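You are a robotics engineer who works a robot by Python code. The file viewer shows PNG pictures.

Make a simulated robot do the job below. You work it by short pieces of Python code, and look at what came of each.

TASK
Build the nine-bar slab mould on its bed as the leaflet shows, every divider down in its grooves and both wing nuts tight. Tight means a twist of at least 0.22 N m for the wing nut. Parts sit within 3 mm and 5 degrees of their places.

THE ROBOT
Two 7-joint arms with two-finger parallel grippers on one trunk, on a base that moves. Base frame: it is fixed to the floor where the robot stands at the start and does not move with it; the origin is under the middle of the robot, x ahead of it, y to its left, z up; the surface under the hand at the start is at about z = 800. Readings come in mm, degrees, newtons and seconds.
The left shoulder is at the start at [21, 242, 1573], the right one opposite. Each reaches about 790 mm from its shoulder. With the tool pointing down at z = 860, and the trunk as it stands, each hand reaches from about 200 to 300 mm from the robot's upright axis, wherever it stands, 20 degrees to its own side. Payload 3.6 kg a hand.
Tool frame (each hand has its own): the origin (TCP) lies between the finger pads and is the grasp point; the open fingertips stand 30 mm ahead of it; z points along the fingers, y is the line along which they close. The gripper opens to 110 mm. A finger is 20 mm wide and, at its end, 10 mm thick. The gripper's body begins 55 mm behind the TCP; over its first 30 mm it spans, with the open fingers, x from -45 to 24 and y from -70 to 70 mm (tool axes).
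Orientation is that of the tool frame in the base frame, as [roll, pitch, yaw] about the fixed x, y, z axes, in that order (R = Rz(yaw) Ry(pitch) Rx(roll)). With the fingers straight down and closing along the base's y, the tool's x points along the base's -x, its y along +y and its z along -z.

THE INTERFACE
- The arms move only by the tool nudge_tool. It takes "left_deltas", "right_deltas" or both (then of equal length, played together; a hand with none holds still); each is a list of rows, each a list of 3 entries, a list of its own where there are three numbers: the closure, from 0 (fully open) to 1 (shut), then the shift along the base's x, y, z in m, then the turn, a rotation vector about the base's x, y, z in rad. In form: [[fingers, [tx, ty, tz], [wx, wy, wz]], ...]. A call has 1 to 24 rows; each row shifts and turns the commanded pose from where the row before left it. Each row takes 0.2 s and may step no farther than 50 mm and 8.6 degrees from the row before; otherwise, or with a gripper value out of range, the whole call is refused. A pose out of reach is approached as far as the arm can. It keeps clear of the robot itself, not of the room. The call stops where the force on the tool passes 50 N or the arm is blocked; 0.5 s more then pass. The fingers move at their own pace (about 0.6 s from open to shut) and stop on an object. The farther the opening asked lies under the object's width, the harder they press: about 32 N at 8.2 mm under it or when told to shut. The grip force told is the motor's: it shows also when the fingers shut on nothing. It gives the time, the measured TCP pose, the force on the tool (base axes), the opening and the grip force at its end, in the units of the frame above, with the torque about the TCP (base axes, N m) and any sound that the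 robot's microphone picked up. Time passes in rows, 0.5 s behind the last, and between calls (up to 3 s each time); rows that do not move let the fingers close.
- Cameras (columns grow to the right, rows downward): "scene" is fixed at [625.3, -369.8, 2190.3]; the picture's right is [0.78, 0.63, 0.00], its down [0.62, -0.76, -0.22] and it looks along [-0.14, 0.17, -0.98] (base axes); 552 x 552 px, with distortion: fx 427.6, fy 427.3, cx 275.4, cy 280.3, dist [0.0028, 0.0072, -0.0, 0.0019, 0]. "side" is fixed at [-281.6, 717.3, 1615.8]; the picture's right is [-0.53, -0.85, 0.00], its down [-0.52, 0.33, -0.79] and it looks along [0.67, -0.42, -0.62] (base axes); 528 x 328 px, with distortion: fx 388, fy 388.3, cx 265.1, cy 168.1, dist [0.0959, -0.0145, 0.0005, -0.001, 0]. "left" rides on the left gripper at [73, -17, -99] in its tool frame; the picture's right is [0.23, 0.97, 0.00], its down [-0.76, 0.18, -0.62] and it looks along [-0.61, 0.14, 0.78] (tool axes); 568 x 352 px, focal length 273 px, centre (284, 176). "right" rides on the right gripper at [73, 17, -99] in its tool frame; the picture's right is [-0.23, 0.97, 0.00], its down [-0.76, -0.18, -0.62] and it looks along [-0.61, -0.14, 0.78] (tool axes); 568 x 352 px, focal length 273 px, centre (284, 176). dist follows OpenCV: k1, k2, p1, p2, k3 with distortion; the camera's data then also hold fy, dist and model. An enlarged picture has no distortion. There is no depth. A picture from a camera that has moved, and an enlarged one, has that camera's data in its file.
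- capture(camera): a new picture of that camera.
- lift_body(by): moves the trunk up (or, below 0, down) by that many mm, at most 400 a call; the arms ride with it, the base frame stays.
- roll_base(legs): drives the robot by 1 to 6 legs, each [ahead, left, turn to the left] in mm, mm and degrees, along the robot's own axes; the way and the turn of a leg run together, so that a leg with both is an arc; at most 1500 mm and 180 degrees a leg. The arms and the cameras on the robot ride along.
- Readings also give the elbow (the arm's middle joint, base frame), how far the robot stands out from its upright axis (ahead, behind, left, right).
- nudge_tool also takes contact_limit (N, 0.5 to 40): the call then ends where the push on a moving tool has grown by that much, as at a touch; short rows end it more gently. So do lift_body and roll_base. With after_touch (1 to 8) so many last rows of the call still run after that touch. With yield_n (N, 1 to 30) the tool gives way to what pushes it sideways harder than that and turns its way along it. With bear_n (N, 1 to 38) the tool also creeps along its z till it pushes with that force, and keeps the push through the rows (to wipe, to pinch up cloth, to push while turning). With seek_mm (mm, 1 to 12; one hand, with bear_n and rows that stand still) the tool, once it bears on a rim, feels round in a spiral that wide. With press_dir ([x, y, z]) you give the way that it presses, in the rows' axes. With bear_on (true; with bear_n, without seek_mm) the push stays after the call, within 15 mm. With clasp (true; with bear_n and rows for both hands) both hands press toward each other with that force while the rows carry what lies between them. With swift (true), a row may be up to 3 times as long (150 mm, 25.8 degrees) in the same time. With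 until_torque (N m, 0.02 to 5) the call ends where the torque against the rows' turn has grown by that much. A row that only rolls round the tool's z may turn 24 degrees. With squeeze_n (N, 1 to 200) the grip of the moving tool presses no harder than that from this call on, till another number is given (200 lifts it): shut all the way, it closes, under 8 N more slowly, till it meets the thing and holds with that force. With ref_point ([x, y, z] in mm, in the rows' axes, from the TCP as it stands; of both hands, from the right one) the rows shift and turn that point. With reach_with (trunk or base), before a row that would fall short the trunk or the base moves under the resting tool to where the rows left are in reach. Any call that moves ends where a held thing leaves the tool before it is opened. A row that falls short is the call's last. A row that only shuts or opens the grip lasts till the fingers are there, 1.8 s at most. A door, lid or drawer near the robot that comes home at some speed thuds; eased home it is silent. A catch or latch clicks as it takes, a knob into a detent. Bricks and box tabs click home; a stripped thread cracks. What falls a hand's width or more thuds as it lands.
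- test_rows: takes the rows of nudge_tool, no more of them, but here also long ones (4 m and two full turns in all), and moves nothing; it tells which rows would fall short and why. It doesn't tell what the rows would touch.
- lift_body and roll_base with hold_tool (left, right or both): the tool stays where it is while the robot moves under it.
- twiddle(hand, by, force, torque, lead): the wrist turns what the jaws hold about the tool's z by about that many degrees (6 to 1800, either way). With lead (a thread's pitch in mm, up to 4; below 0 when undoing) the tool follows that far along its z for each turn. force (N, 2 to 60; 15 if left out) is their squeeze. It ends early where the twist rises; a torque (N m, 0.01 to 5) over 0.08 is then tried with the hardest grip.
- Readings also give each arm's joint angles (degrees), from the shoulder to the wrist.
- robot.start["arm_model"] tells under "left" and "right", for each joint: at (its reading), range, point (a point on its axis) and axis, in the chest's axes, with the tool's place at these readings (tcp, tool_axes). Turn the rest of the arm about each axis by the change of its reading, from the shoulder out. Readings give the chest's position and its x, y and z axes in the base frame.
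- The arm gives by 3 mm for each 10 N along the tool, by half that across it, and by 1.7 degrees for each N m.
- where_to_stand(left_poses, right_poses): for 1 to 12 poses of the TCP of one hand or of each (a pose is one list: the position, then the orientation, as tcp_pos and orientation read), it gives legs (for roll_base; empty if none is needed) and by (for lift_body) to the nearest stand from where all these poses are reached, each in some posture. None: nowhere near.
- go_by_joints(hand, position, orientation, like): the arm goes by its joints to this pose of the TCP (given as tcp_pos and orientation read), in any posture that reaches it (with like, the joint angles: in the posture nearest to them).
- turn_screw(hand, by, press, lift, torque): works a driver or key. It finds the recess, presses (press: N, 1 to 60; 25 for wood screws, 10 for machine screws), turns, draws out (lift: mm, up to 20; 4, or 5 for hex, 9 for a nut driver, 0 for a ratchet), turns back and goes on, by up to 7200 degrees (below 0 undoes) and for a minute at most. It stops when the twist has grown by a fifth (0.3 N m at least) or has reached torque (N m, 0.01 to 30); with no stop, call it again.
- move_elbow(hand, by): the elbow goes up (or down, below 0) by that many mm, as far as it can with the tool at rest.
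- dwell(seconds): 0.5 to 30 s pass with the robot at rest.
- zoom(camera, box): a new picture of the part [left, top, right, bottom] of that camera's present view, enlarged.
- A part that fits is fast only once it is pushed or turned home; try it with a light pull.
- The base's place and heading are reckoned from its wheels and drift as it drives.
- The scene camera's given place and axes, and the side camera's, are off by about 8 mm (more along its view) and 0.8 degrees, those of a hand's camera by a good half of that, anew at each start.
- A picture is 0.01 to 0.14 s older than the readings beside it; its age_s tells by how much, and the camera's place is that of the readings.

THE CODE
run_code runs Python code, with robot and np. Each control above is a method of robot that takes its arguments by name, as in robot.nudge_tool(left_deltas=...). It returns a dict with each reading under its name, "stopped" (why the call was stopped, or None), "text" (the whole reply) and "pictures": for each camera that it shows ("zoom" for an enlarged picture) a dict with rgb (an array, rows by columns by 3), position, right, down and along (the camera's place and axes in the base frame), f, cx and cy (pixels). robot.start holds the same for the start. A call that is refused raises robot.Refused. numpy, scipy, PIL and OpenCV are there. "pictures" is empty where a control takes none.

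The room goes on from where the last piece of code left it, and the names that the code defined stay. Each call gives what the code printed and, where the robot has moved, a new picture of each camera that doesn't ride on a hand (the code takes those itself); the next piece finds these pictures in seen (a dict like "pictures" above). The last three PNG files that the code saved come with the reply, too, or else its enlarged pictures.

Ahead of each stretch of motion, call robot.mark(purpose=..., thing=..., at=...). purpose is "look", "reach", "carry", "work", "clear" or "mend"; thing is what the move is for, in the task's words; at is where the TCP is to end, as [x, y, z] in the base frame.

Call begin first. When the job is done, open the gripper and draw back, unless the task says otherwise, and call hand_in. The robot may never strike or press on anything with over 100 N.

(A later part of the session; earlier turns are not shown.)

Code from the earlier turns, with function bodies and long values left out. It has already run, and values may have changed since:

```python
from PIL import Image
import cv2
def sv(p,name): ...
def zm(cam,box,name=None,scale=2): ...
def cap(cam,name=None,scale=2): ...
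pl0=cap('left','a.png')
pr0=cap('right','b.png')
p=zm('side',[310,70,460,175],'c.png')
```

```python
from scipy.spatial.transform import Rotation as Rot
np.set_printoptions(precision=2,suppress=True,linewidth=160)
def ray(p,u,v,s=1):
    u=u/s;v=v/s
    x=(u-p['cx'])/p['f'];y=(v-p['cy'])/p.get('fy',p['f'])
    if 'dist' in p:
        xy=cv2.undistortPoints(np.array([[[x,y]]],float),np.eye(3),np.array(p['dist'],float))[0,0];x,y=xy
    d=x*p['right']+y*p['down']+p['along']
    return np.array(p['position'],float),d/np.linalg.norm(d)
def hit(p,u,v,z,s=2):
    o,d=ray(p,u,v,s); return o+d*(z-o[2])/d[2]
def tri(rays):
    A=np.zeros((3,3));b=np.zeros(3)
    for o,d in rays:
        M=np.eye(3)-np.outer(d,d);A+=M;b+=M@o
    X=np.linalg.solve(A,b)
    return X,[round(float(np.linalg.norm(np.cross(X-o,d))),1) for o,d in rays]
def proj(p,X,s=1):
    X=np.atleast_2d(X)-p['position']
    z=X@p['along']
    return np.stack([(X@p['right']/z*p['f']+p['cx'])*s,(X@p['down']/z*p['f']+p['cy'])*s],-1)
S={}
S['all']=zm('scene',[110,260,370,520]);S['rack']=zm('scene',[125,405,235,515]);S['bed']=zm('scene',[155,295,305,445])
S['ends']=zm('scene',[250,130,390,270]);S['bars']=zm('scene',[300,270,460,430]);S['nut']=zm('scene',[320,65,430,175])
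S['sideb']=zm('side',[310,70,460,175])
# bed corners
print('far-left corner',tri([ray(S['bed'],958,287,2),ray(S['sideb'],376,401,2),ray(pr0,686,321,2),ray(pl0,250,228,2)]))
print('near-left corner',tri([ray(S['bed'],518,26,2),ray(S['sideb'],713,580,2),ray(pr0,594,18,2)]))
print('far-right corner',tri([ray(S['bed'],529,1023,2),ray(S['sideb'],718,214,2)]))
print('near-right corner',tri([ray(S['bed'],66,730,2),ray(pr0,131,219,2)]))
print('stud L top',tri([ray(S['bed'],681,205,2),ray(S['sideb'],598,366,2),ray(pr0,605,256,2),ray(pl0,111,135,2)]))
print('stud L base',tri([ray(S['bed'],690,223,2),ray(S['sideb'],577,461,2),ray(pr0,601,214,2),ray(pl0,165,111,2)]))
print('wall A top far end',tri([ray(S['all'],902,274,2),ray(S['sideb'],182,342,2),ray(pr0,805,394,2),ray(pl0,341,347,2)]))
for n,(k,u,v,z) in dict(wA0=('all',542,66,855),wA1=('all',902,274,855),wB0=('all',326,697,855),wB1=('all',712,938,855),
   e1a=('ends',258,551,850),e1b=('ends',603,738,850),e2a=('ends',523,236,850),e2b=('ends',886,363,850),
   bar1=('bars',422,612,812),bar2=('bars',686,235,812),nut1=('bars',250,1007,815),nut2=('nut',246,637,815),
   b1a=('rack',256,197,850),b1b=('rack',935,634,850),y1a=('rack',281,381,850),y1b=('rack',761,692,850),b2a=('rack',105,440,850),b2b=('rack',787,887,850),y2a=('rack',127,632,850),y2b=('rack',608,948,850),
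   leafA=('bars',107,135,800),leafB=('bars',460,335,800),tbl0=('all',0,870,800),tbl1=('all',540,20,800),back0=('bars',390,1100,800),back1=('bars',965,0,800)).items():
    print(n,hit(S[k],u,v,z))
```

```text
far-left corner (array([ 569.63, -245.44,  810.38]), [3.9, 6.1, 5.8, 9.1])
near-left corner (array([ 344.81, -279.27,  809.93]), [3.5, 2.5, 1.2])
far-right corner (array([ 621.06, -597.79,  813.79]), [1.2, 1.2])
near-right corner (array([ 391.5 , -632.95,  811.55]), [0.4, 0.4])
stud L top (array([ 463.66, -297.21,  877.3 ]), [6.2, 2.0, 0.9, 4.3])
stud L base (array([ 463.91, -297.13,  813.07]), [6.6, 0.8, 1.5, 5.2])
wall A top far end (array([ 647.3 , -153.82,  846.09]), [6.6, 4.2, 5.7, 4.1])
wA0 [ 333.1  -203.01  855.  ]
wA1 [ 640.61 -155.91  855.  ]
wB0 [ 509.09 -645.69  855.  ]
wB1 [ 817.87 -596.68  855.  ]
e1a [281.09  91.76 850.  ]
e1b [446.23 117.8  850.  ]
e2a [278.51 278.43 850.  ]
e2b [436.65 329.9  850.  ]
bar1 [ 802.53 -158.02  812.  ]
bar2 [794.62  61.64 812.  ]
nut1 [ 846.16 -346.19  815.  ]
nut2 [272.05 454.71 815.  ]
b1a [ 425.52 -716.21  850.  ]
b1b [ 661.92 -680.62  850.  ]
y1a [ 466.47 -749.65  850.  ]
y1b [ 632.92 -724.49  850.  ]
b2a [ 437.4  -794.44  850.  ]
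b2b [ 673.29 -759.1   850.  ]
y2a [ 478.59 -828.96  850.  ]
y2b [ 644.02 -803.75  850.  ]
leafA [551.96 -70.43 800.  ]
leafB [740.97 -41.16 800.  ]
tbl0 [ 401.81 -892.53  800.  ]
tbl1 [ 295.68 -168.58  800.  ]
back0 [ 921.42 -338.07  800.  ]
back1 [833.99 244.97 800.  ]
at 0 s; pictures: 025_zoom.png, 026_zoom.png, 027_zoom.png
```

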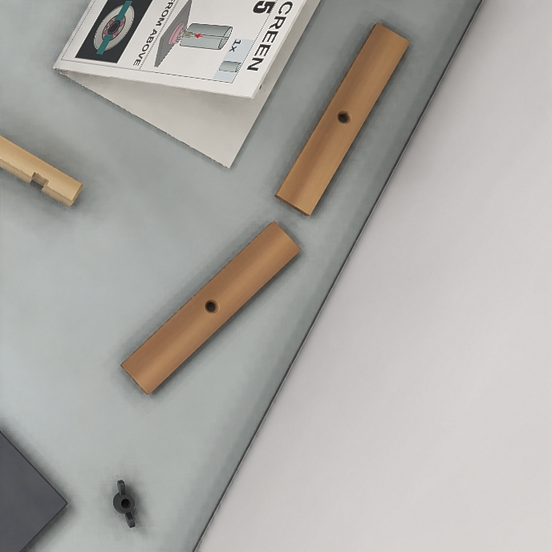

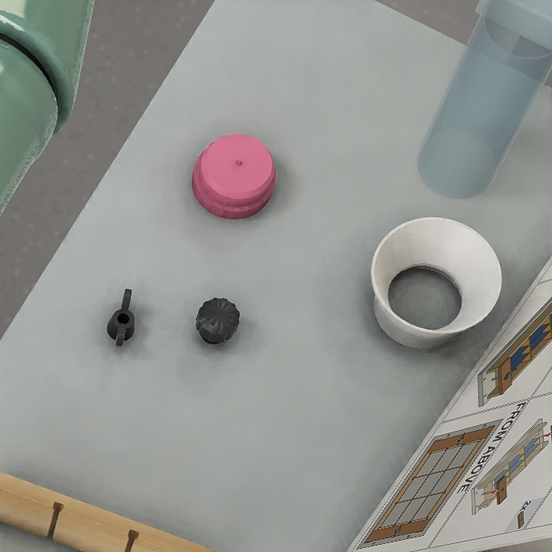

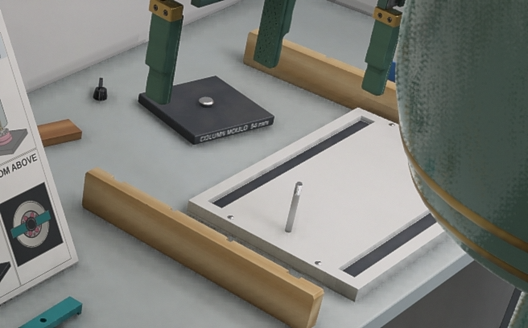

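```python
def wts(L=None,R=None):
    kw={}
    if L: kw['left_poses']=L
    if R: kw['right_poses']=R
    try:
        r=robot.where_to_stand(**kw); return r['text']
    except robot.Refused as e: return 'refused '+str(e)
print('wallA R',wts(R=[[487,-179,845,180,0,188.5]]))
print('bed R',wts(R=[[482,-439,860,180,0,188.5]]))
print('bar1',wts(R=[[802,-158,830,180,0,188.5+70]]))
print('bar2',wts(L=[[795,62,830,180,0,188.5+90]]))
print('nut1',wts(R=[[846,-346,835,180,0,188.5]]))
print('nut2',wts(L=[[272,455,835,180,0,188.5]]))
print('wallB',wts(R=[[663,-621,845,180,0,188.5]]))
print('rack',wts(R=[[561,-816,860,180,0,188.5]]))
r=robot.test_rows(right_deltas=[[0,[0.118,0.12,-0.24],[0,0,0.15]]]);print(r['text'])
cap('side','a.png');cap('scene','b.png')
```

```text
wallA R legs: []
by: -400.0
bed R legs: []
by: -400.0
bar1 legs: [[150.0, 0.0, 0.0], [0.0, 0.0, 30.0]]
by: -400.0
bar2 legs: [[150.0, -75.0, 0.0], [0.0, 0.0, -30.0]]
by: -400.0
nut1 legs: [[225.0, -300.0, 0.0], [0.0, 0.0, 30.0]]
by: -400.0
nut2 legs: []
by: -200.0
wallB legs: [[150.0, -225.0, 0.0]]
by: -400.0
rack legs: [[225.0, -225.0, 0.0]]
by: -400.0
right hand would fall short: row 1 (row 1: the arm is stretched; short by 123.0 mm and 4.0 degrees; the last pose is in reach with the trunk moved by -250.0 mm; with reach_with the robot looks for a place from which the rows are in reach)
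at 0 s; pictures: scene, side, a.png, b.png
```

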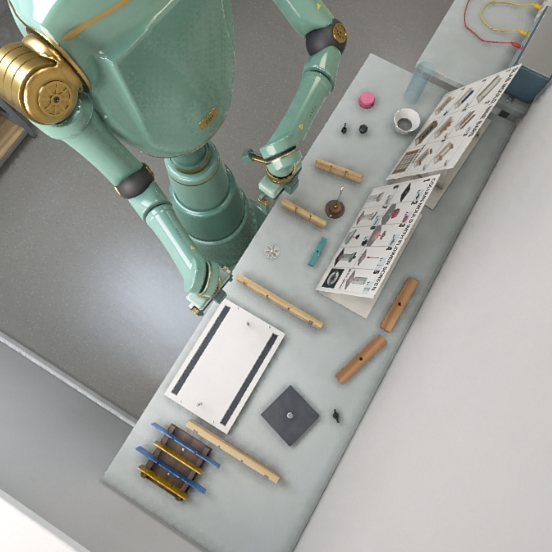

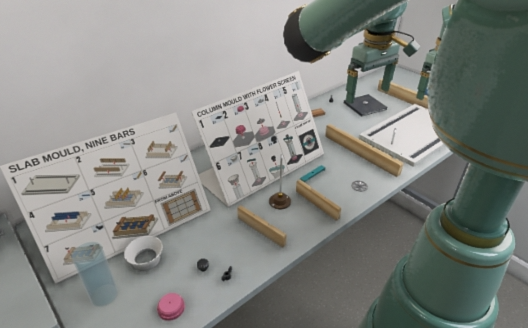

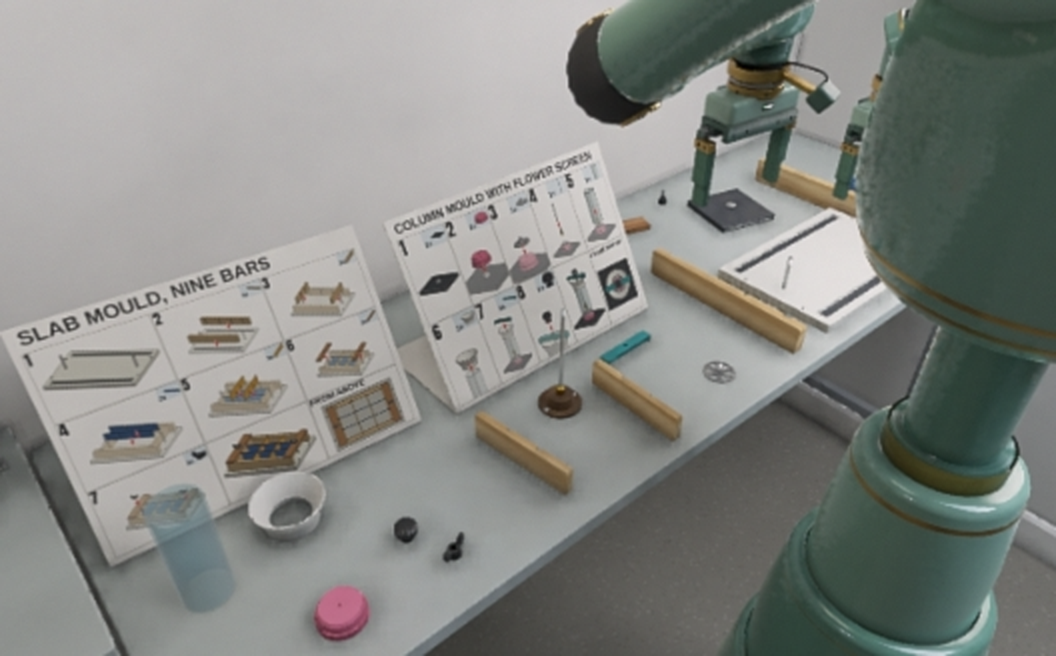

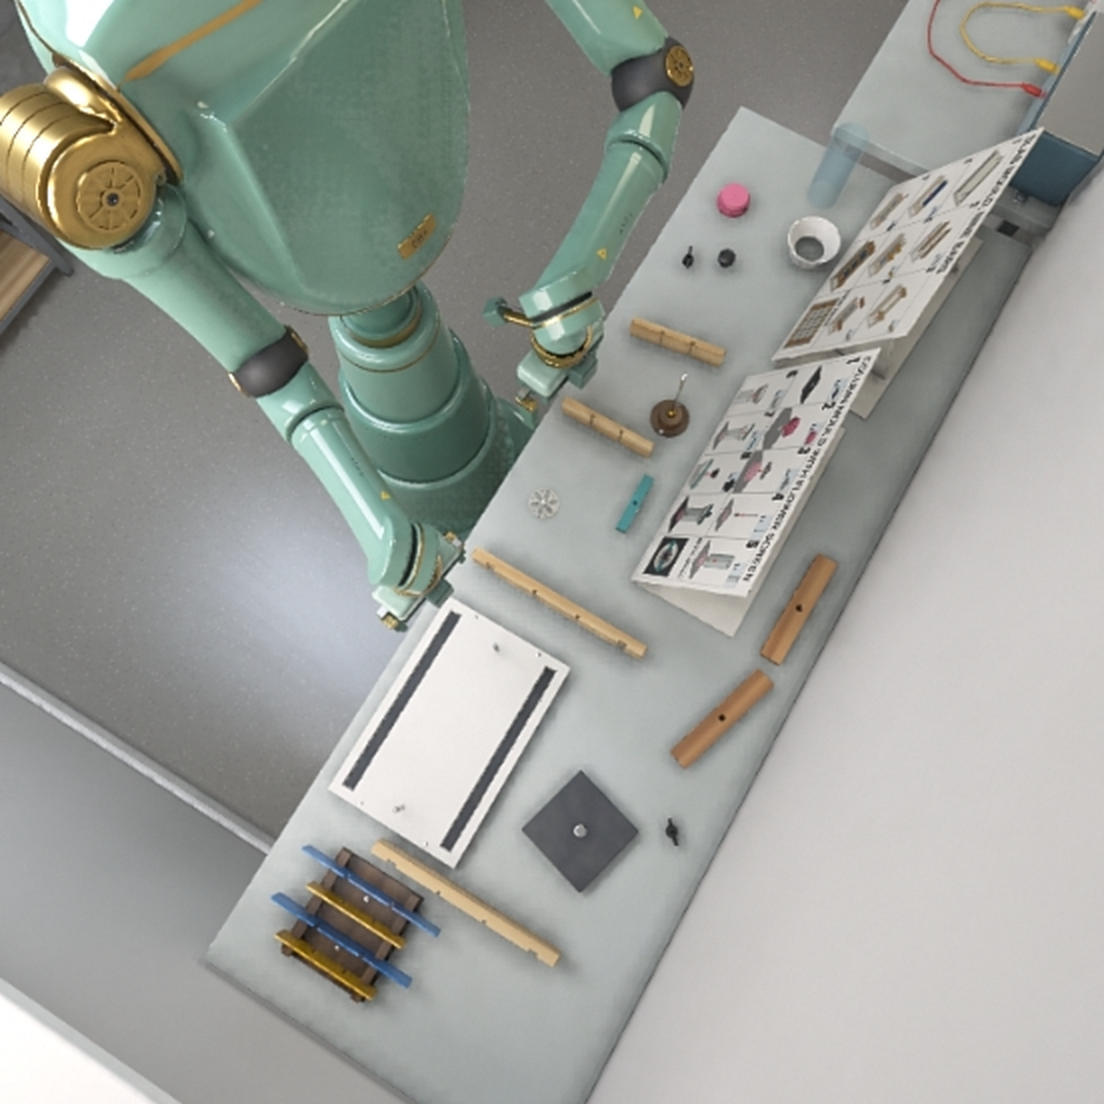

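```python
sc=robot.start['pictures']['scene'];sd=robot.start['pictures']['side']
def axdist(p,u,v,s=2,ax=(-2.5,0.9)):
    o,d=ray(p,u,v,s); a=np.array(ax)
    t=((a-o[:2])@d[:2])/(d[:2]@d[:2]); X=o+t*d
    return round(float(np.linalg.norm(X[:2]-a))),X.round()
for uv in [(860,130),(862,220),(875,270),(920,315),(935,335),(910,400),(885,420),(850,450),(815,520),(790,545),(745,625),(725,655),(1050,370),(1015,440),(1030,480),(995,590),(995,620)]:
    print('side',uv,axdist(sd,*uv))
for uv in [(330,330),(337,380),(345,420),(440,320),(462,345),(490,400),(466,100),(462,200),(440,265),(515,440)]:
    print('scene',uv,axdist(sc,*uv))
th=np.radians(8.3);U=np.array([np.cos(th),np.sin(th),0]);V=np.array([-np.sin(th),np.cos(th),0])
def uv_(X): return np.array([X@U,X@V,X[2]]).round(1)
print('right wall base',uv_(hit(sc,5,668,0)),uv_(hit(sc,270,845,0)))
print('table corners',uv_(hit(sc,205,960,800)),uv_(hit(sc,743,107,800)),uv_(hit(sc,590,1095,800)),uv_(hit(sc,1030,250,800)))
print('leaflet ridge R',[ (uv_(a),b) for a,b in [tri([ray(sc,748,596,2),ray(sd,597,143,2)])]])
print('leaflet ridge L',[ (uv_(a),b) for a,b in [tri([ray(sc,879,350,2),ray(sd,386,221,2)])]])
print('leaflet foot R',[ (uv_(a),b) for a,b in [tri([ray(sc,633,578,2),ray(sd,650,308,2)])]])
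print('rod top',[ (uv_(a),b) for a,b in [tri([ray(sc,685,376,2),ray(sd,564,312,2)])]])
print('nut2',[ (uv_(a),b) for a,b in [tri([ray(sc,689,256,2),ray(sd,454,548,2)])]])
print('logo',axdist(sc,418,235))
zm('scene',[130,90,290,290],'a.png');zm('side',[330,100,528,328],'b.png')
```

```text
side (860, 130) (170, array([ 138.,   96., 1319.]))
side (862, 220) (145, array([ 120.,   78., 1229.]))
side (875, 270) (120, array([ 101.,   61., 1175.]))
side (920, 315) (67, array([  58.,   31., 1134.]))
side (935, 335) (48, array([  41.,   21., 1115.]))
side (910, 400) (46, array([  40.,   20., 1025.]))
side (885, 420) (62, array([ 53.,  28., 987.]))
side (850, 450) (85, array([ 73.,  40., 927.]))
side (815, 520) (96, array([ 82.,  47., 792.]))
side (790, 545) (116, array([ 98.,  59., 731.]))
side (745, 625) (143, array([119.,  77., 526.]))
side (725, 655) (159, array([131.,  88., 436.]))
side (1050, 370) (52, array([ -52.,  -15., 1119.]))
side (1015, 440) (54, array([ -54.,  -15., 1026.]))
side (1030, 480) (81, array([-81., -20., 988.]))
side (995, 590) (103, array([-103.,  -23.,  822.]))
side (995, 620) (117, array([-117.,  -24.,  781.]))
scene (330, 330) (101, array([-41., -92., 978.]))
scene (337, 380) (129, array([ -47., -120.,  835.]))
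scene (345, 420) (154, array([ -51., -145.,  696.]))
scene (440, 320) (71, array([ 39.,  58., 887.]))
scene (462, 345) (98, array([ 58.,  78., 791.]))
scene (490, 400) (130, array([ 82.,  99., 544.]))
scene (466, 100) (160, array([ 107.,  118., 1376.]))
scene (462, 200) (138, array([  89.,  104., 1198.]))
scene (440, 265) (91, array([  53.,   73., 1048.]))
scene (515, 440) (172, array([117., 124., 319.]))
right wall base [-738.8 -992.5    0. ] [   90.1 -1000.4    -0. ]
table corners [ 274.2 -987.6  800. ] [267.9 747.5 800. ] [ 864.3 -847.5  800. ] [853.5 745.3 800. ]
leaflet ridge R [(array([ 690.8, -144.1, 1060.9]), [3.5, 3.5])]
leaflet ridge L [(array([ 686. ,  270.8, 1063.5]), [8.3, 8.3])]
leaflet foot R [(array([ 539.8, -145. ,  801.1]), [1.3, 1.3])]
rod top [(array([458.7, 137. , 969.6]), [6.4, 6.4])]
nut2 [(array([339.2, 423.8, 808.3]), [8.6, 8.6])]
logo (70, array([  39.,   58., 1127.]))
at 0 s; pictures: a.png, b.png
```

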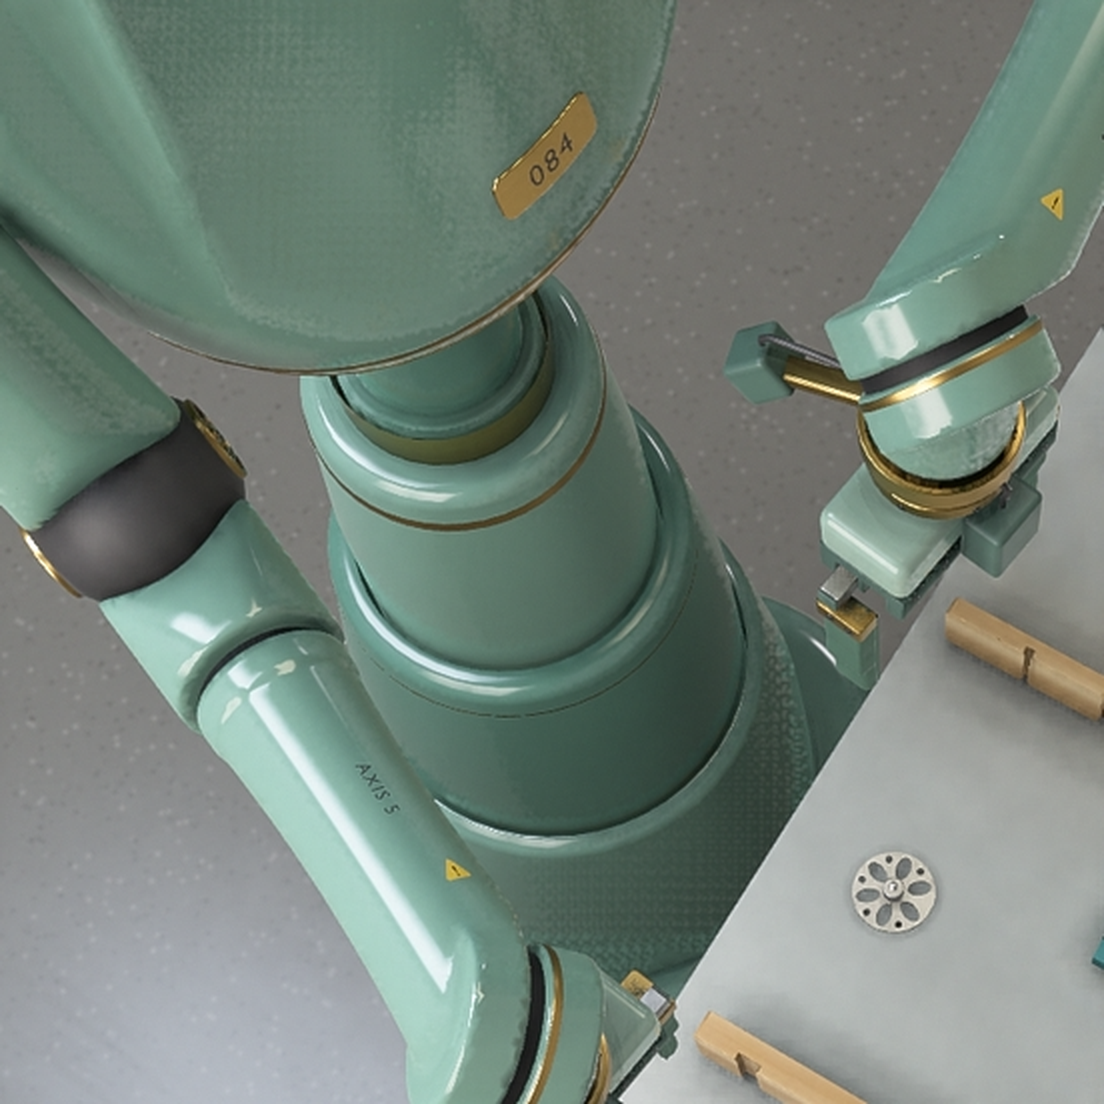

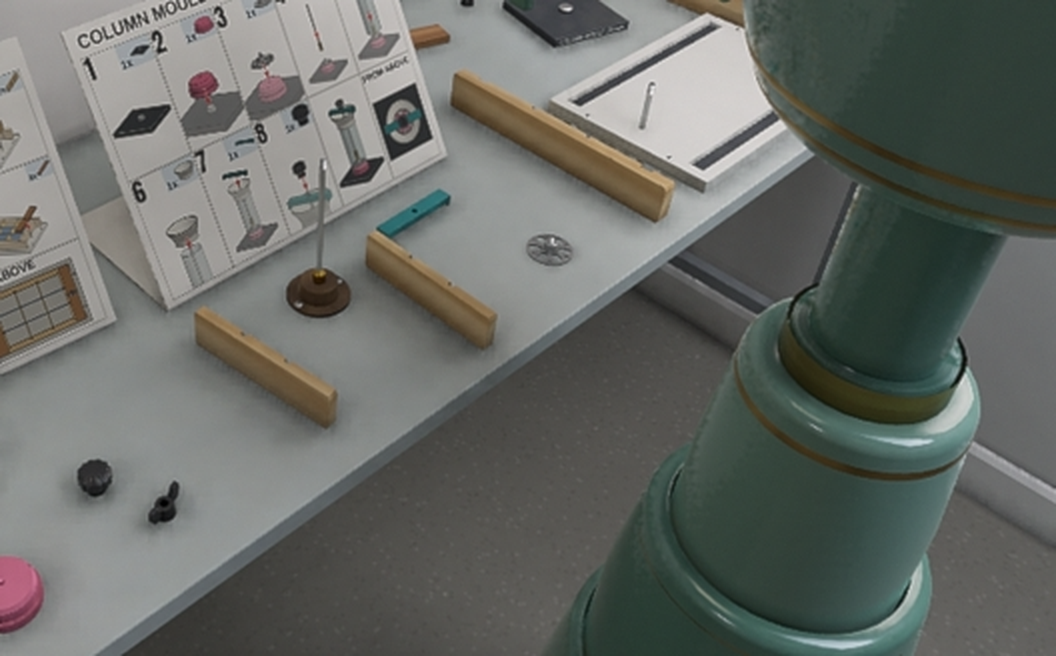

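```python
from scipy.optimize import least_squares
AM=robot.start['arm_model']
def fk(h,q,full=False):
    m=AM[h];R=np.eye(3);t=np.zeros(3);pts=[]
    for i in range(7):
        a=np.array(m['axis'][i]);a=a/np.linalg.norm(a);p=np.array(m['point'][i])
        pts.append(R@p+t)
        Ri=Rot.from_rotvec(a*np.radians(q[i]-m['at'][i])).as_matrix()
        t=R@(p-Ri@p)+t;R=R@Ri
    P=R@np.array(m['tcp'])+t;Rt=R@np.array(m['tool_axes']).T
    return (P,Rt,np.array(pts)) if full else (P,Rt)
def ik(h,P,R,q0,w=0.02,elbow=None):
    m=AM[h];lo,hi=np.array(m['range']).T
    def f(q):
        p,r,pts=fk(h,q,True)
        e=[p-P,Rot.from_matrix(r@R.T).as_rotvec()*300,w*(q-q0)]
        if elbow is not None: e.append(0.02*(pts[3]-elbow))
        return np.concatenate(e)
    s=least_squares(f,np.clip(q0,lo+1.1,hi-1.1),bounds=(lo+1,hi-1),max_nfev=60)
    return s.x,np.linalg.norm(s.fun[:6])
def Rdown(yaw): return Rot.from_euler('xyz',[180,0,yaw],degrees=True).as_matrix()
# table coords -> chest coords for a stand (u,v,heading rel. table, shoulder z)
def chest(st,p):
    a=np.radians(st[2]);d=np.array(p,float)-[st[0],st[1],st[3]]
    return np.array([d[0]*np.cos(a)+d[1]*np.sin(a),-d[0]*np.sin(a)+d[1]*np.cos(a),d[2]])
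def sweep(h,st,p,yaws=range(0,361,45),q0=None):
    P=chest(st,p);q0=np.array(AM[h]['at']) if q0 is None else q0
    qm,e=ik(h,P,Rdown(180-st[2]),q0);qm,e=ik(h,P,Rdown(180-st[2]),qm)
    print(h,p,'q',qm.round(),'err %.1f'%e,'elbow',fk(h,qm,True)[2][3].round())
for st in [(60,-470,0,1273)]:
    for p in [(330,-504,870),(495,-504,870),(566,-711,860),(445,-890,870),(413,-504,960)]: sweep('right',st,p)
    for p in [(375,51,860),(413,-385,870),(413,-623,870)]: sweep('left',st,p)
st=(0,0,-8.5,1273)
sweep('right',st,(455,-248,860));sweep('left',st,(398,249,860))
```

```text
right (330, -504, 870) q [ -9. -22. -25. 111. 100. 142. 139.] err 0.0 elbow [   1. -114. -285.]
right (495, -504, 870) q [ 24. -22. -11.  75. 118. 130. 149.] err 0.0 elbow [ 161. -120. -251.]
right (566, -711, 860) q [ 34.  -7.  11.  66. 125. 123. 130.] err 0.0 elbow [ 219. -209. -239.]
right (445, -890, 870) q [ 14.  16.  16.  92. 137. 141. 109.] err 0.0 elbow [ 117. -337. -282.]
right (413, -504, 960) q [ 11. -22. -21. 104.  88. 163. 122.] err 31.8 elbow [ 100. -115. -275.]
left (375, 51, 860) q [ 39.  80. -74.  91.  98. -66.  30.] err 0.0 elbow [ 78. 544. -58.]
left (413, -385, 870) q [  48.   26.  -78.  101.   87. -109.  107.] err 0.0 elbow [ 241.  351. -192.]
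left (413, -623, 870) q [  52.  -19.  -82.   55.   81. -103.  105.] err 0.0 elbow [ 248.  114. -172.]
right (455, -248, 860) q [ 30. -12.   6.  71. 122. 126. 126.] err 0.0 elbow [ 198. -178. -249.]
left (398, 249, 860) q [ 41.  58. -70. 106.  86. -90.  82.] err 0.0 elbow [ 152.  491. -136.]
at 0 s; pictures: none, as the robot has not moved
```

```python
zm('right',[255,0,355,62],'a.png',2)
zm('right',[330,0,460,80],'b.png',2)
zm('side',[380,135,450,178],'c.png',2)
```

```text
at 0 s; pictures: a.png, b.png, c.png
```

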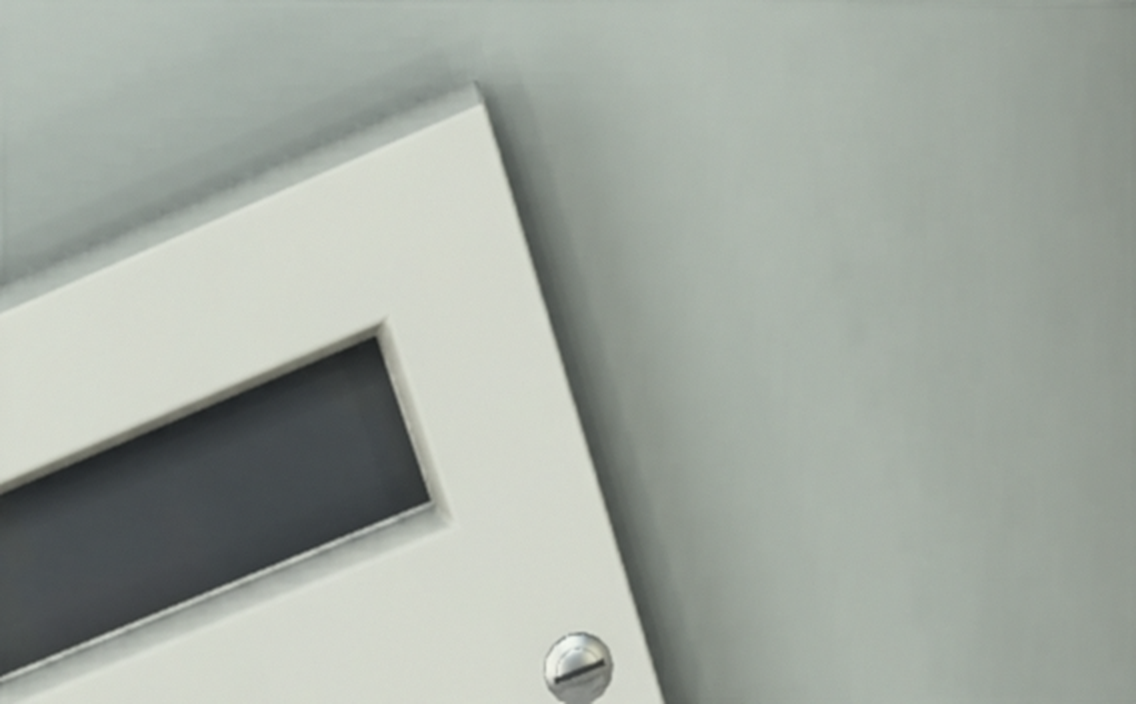

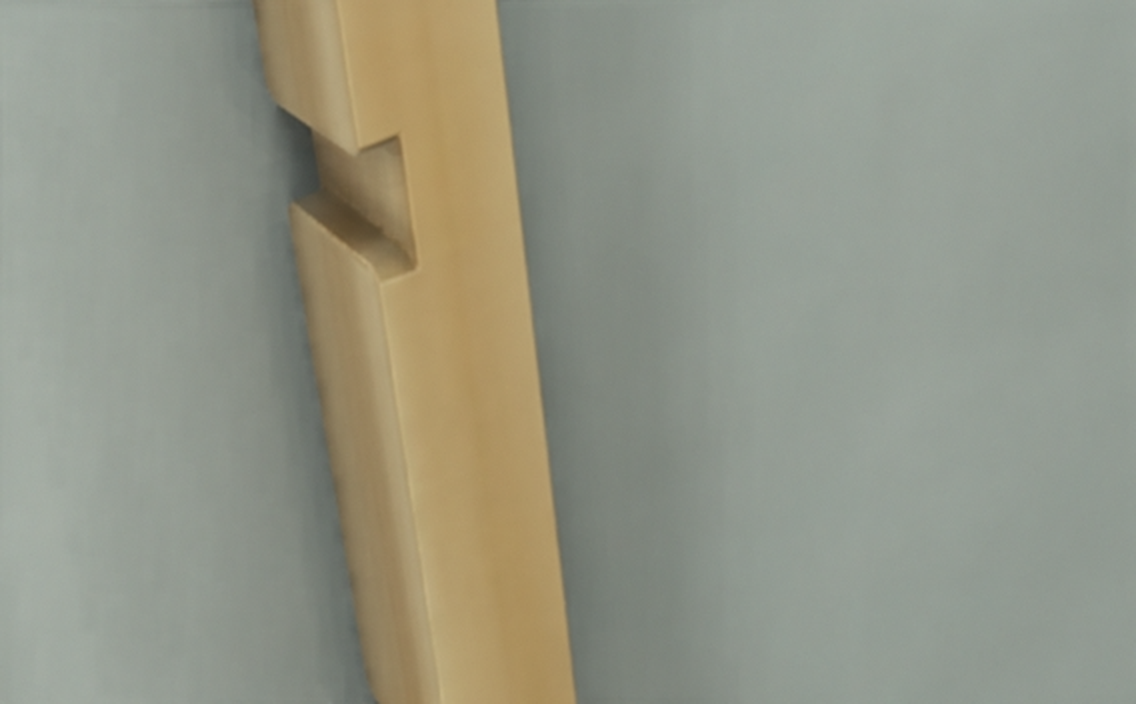

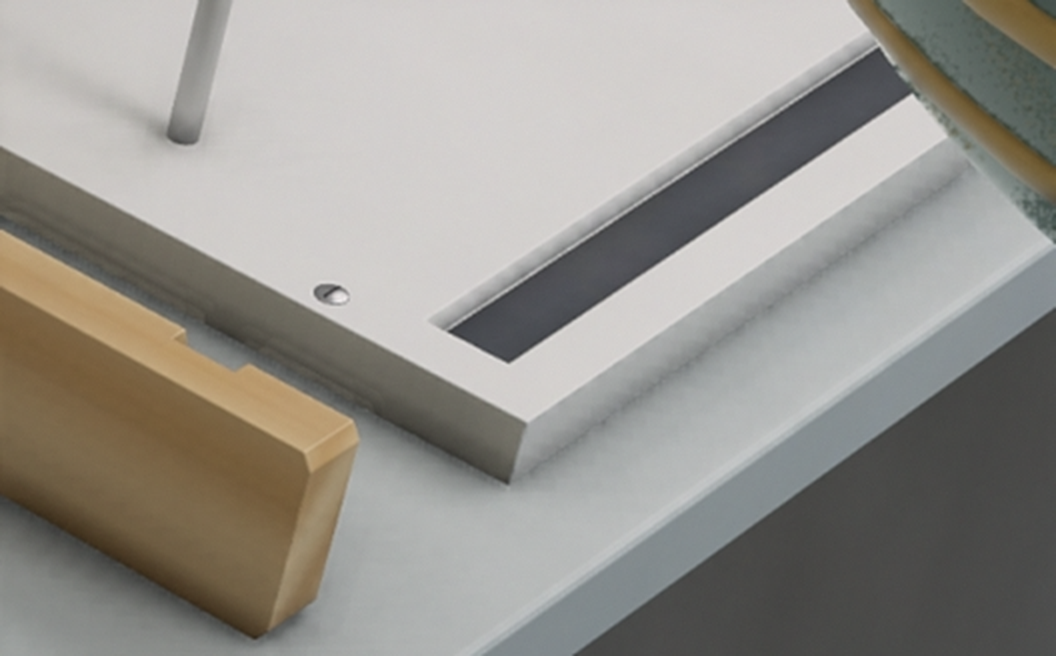

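```python
zm('right',[265,95,365,165],'a.png',2)
zm('right',[0,130,160,250],'b.png',2)
zm('left',[320,0,520,140],'c.png',2)
```

```text
at 0 s; pictures: a.png, b.png, c.png
```

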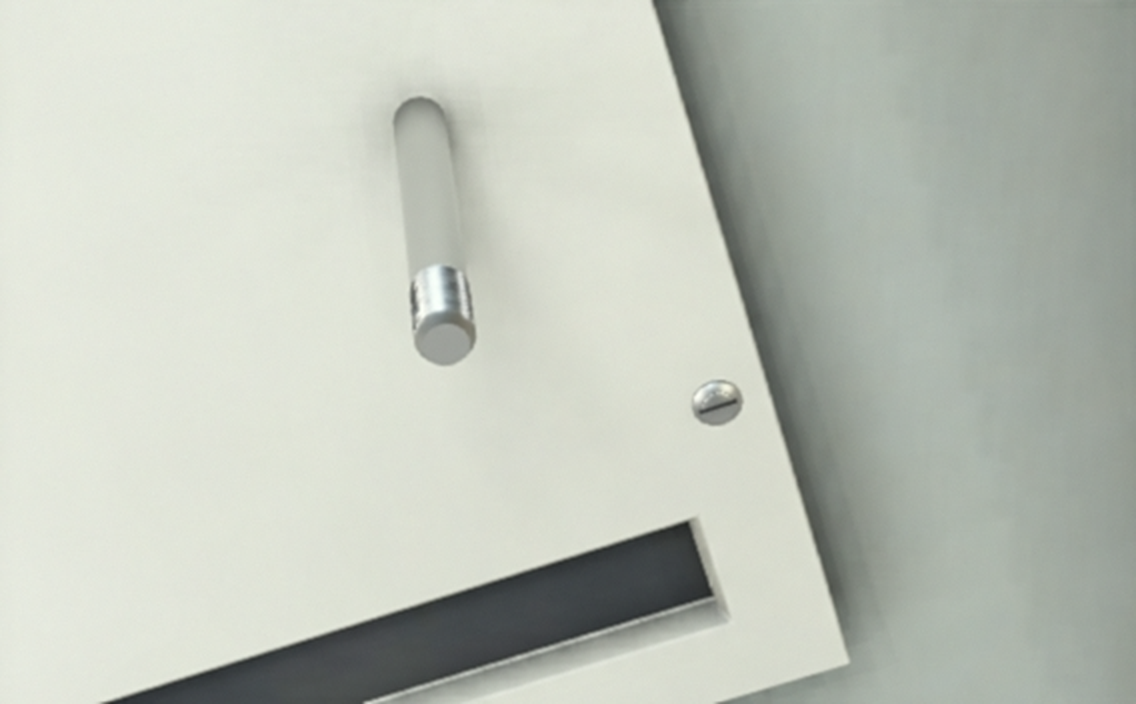

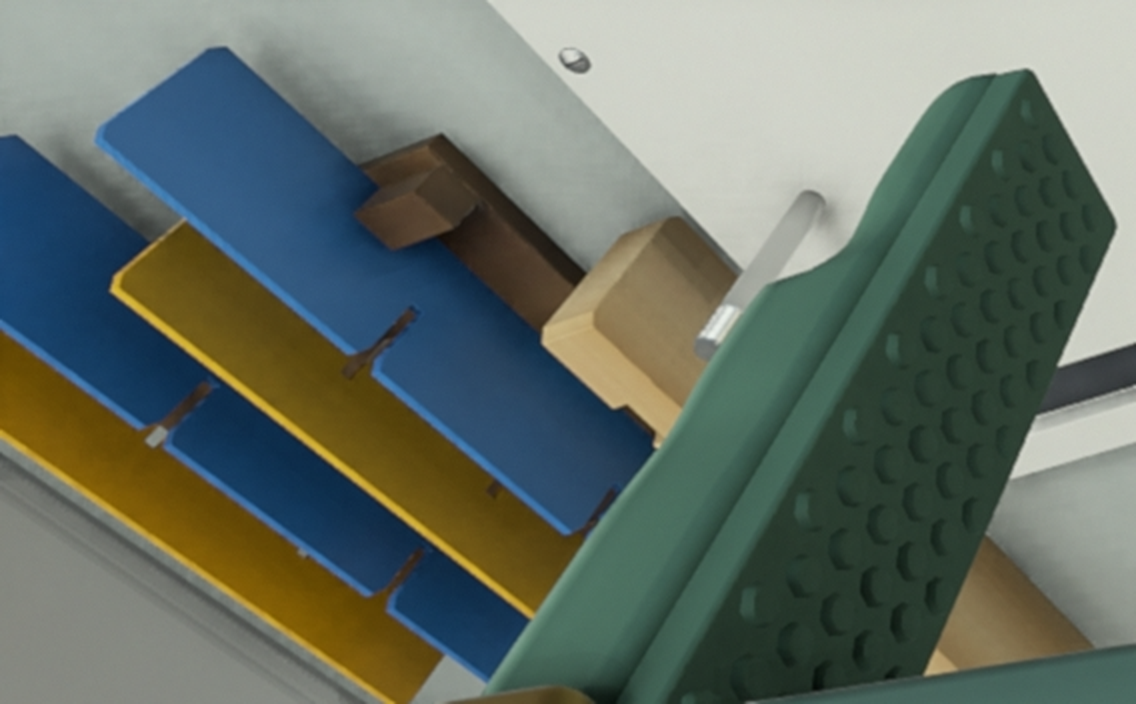

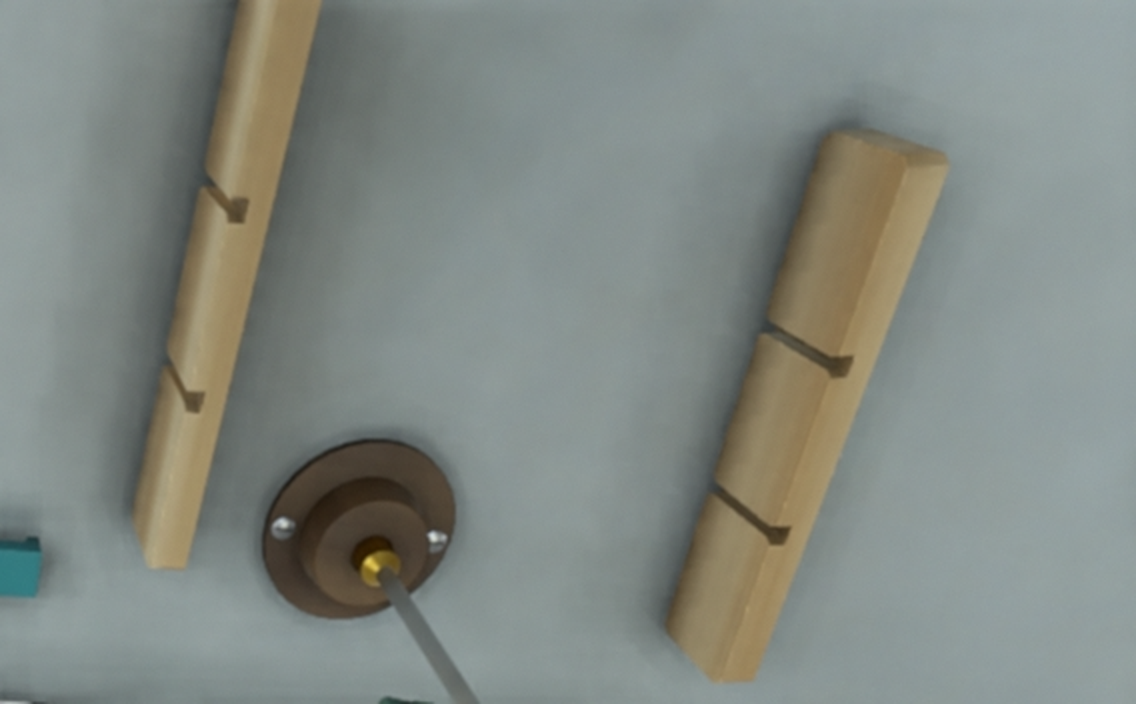

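```python
for i in range(2):
    for h in ('left','right'):
        r=robot.capture(camera=h);print(r['text'],list(r.keys()));p=r['pictures'][h]
        P=np.array(robot.start[h+'_tcp_pos']);R=Rot.from_euler('xyz',robot.start[h+'_orientation'],degrees=True).as_matrix()
        print(h,p['position'],R.T@(p['position']-P),(R.T@np.array([p['right'],p['down'],p['along']]).T).T.round(4).tolist())
r=robot.test_rows(right_deltas=[[0,[0.0,0.0,0.0],[0,0,0.0]]]);print(r)
```

```text
taken ['stopped', 'text', 'taken', 'pictures']
left [ 276.2  -10.  1270.7] [ 73.41 -19.87 -99.07] [[0.2274, 0.9738, -0.0008], [-0.76, 0.1771, -0.6253], [-0.6088, 0.1428, 0.7803]]
taken ['stopped', 'text', 'taken', 'pictures']
right [ 296.3 -282.5 1184.1] [  72.9   17.2 -100.8] [[-0.2277, 0.9737, -0.0002], [-0.7613, -0.1782, -0.6234], [-0.6071, -0.1418, 0.7818]]
taken ['stopped', 'text', 'taken', 'pictures']
left [ 276.2  -10.  1270.7] [ 73.41 -19.87 -99.07] [[0.2274, 0.9738, -0.0008], [-0.76, 0.1771, -0.6253], [-0.6088, 0.1428, 0.7803]]
taken ['stopped', 'text', 'taken', 'pictures']
right [ 296.3 -282.5 1184.1] [  72.9   17.2 -100.8] [[-0.2277, 0.9737, -0.0002], [-0.7613, -0.1782, -0.6234], [-0.6071, -0.1418, 0.7818]]
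{'stopped': None, 'text': 'every row is in reach', 'every row is in reach': '', 'pictures': {}}
at 0 s; pictures: scene, side
```

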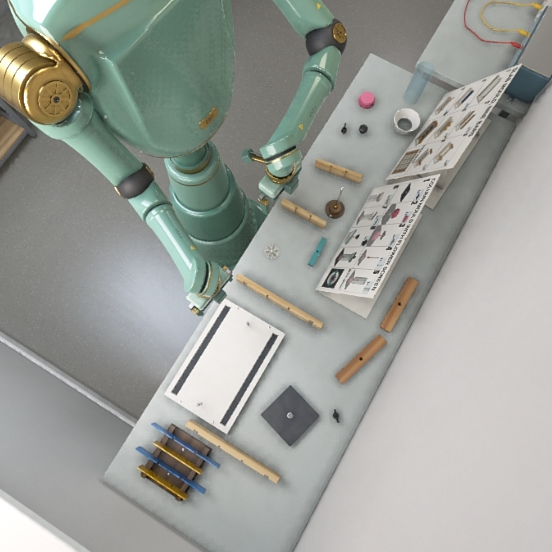

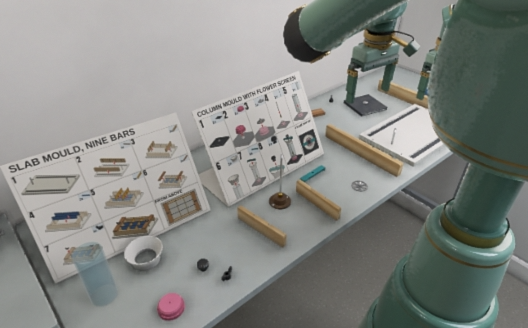

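```python
import time
SIZE={'scene':(552,552),'side':(528,328),'left':(568,352),'right':(568,352)}
VIEWS={}
STATE=dict(robot.start);STAND=[0]
def view(name,cam,box=None,z=3):
    W,H=SIZE[cam]
    if box is None: box=[0,0,W,H if cam in('scene','side') else 250]
    w,h=W/z,H/z
    nx=max(1,int(np.ceil((box[2]-box[0]-0.1*w)/(0.9*w))));ny=max(1,int(np.ceil((box[3]-box[1]-0.1*h)/(0.9*h))))
    xs=np.linspace(box[0],box[2]-w,nx) if nx>1 else [(box[0]+box[2]-w)/2]
    ys=np.linspace(box[1],box[3]-h,ny) if ny>1 else [(box[1]+box[3]-h)/2]
    tiles=[]
    for y in ys:
        for x in xs:
            x=min(max(x,0),W-w);y_=min(max(y,0),H-h)
            tiles.append(robot.zoom(camera=cam,box=[int(round(x)),int(round(y_)),int(round(x+w)),int(round(y_+h))])['pictures']['zoom'])
    p=tiles[0]
    v=dict(name=name,cam=cam,tiles=tiles,pos=np.array(p['position'],float),R=np.array([p['right'],p['down'],p['along']],float).T,stand=STAND[0])
    u_,s_,vt=np.linalg.svd(v['R']);v['R']=u_@vt
    if cam in('left','right'):
        v['tcp']=np.array(STATE[cam+'_tcp_pos']);v['ori']=np.array(STATE[cam+'_orientation']);v['gap']=STATE[cam+'_finger_gap']
    VIEWS[name]=v
    return v
t=time.time()
view('r0','right',z=4);print(time.time()-t,len(VIEWS['r0']['tiles']))
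view('l0','left',z=4)
view('sc0','scene',[125,85,440,510],z=5.5)
view('sd0','side',[140,70,470,328],z=5)
print(time.time()-t)
def mosaic(v,f,x0,y0,W,H):
    # normalized window: pixel (i,j) <-> x=x0+(i+.5)/f
    X,Y=np.meshgrid(x0+(np.arange(W)+.5)/f,y0+(np.arange(H)+.5)/f)
    return sample(v,X,Y)
def sample(v,X,Y):
    out=np.zeros(X.shape+(3,),np.uint8);best=np.full(X.shape,0.5)
    for p in v['tiles']:
        h,w=p['rgb'].shape[:2]
        u=X*p['f']+p['cx']-.5;vv=Y*p['f']+p['cy']-.5
        m=np.minimum(np.minimum(u,w-1-u),np.minimum(vv,h-1-vv))
        k=m>best
        if k.any():
            im=cv2.remap(p['rgb'],u.astype(np.float32),vv.astype(np.float32),cv2.INTER_CUBIC)
            out[k]=im[k];best[k]=m[k]
    return out
Image.fromarray(mosaic(VIEWS['r0'],700,-1.04,-0.645,1456,650)).save('a.png')
Image.fromarray(mosaic(VIEWS['l0'],700,-1.04,-0.645,1456,650)).save('b.png')
```

```text
9.927520751953125 20
44.76515340805054
at 0 s; pictures: a.png, b.png
```

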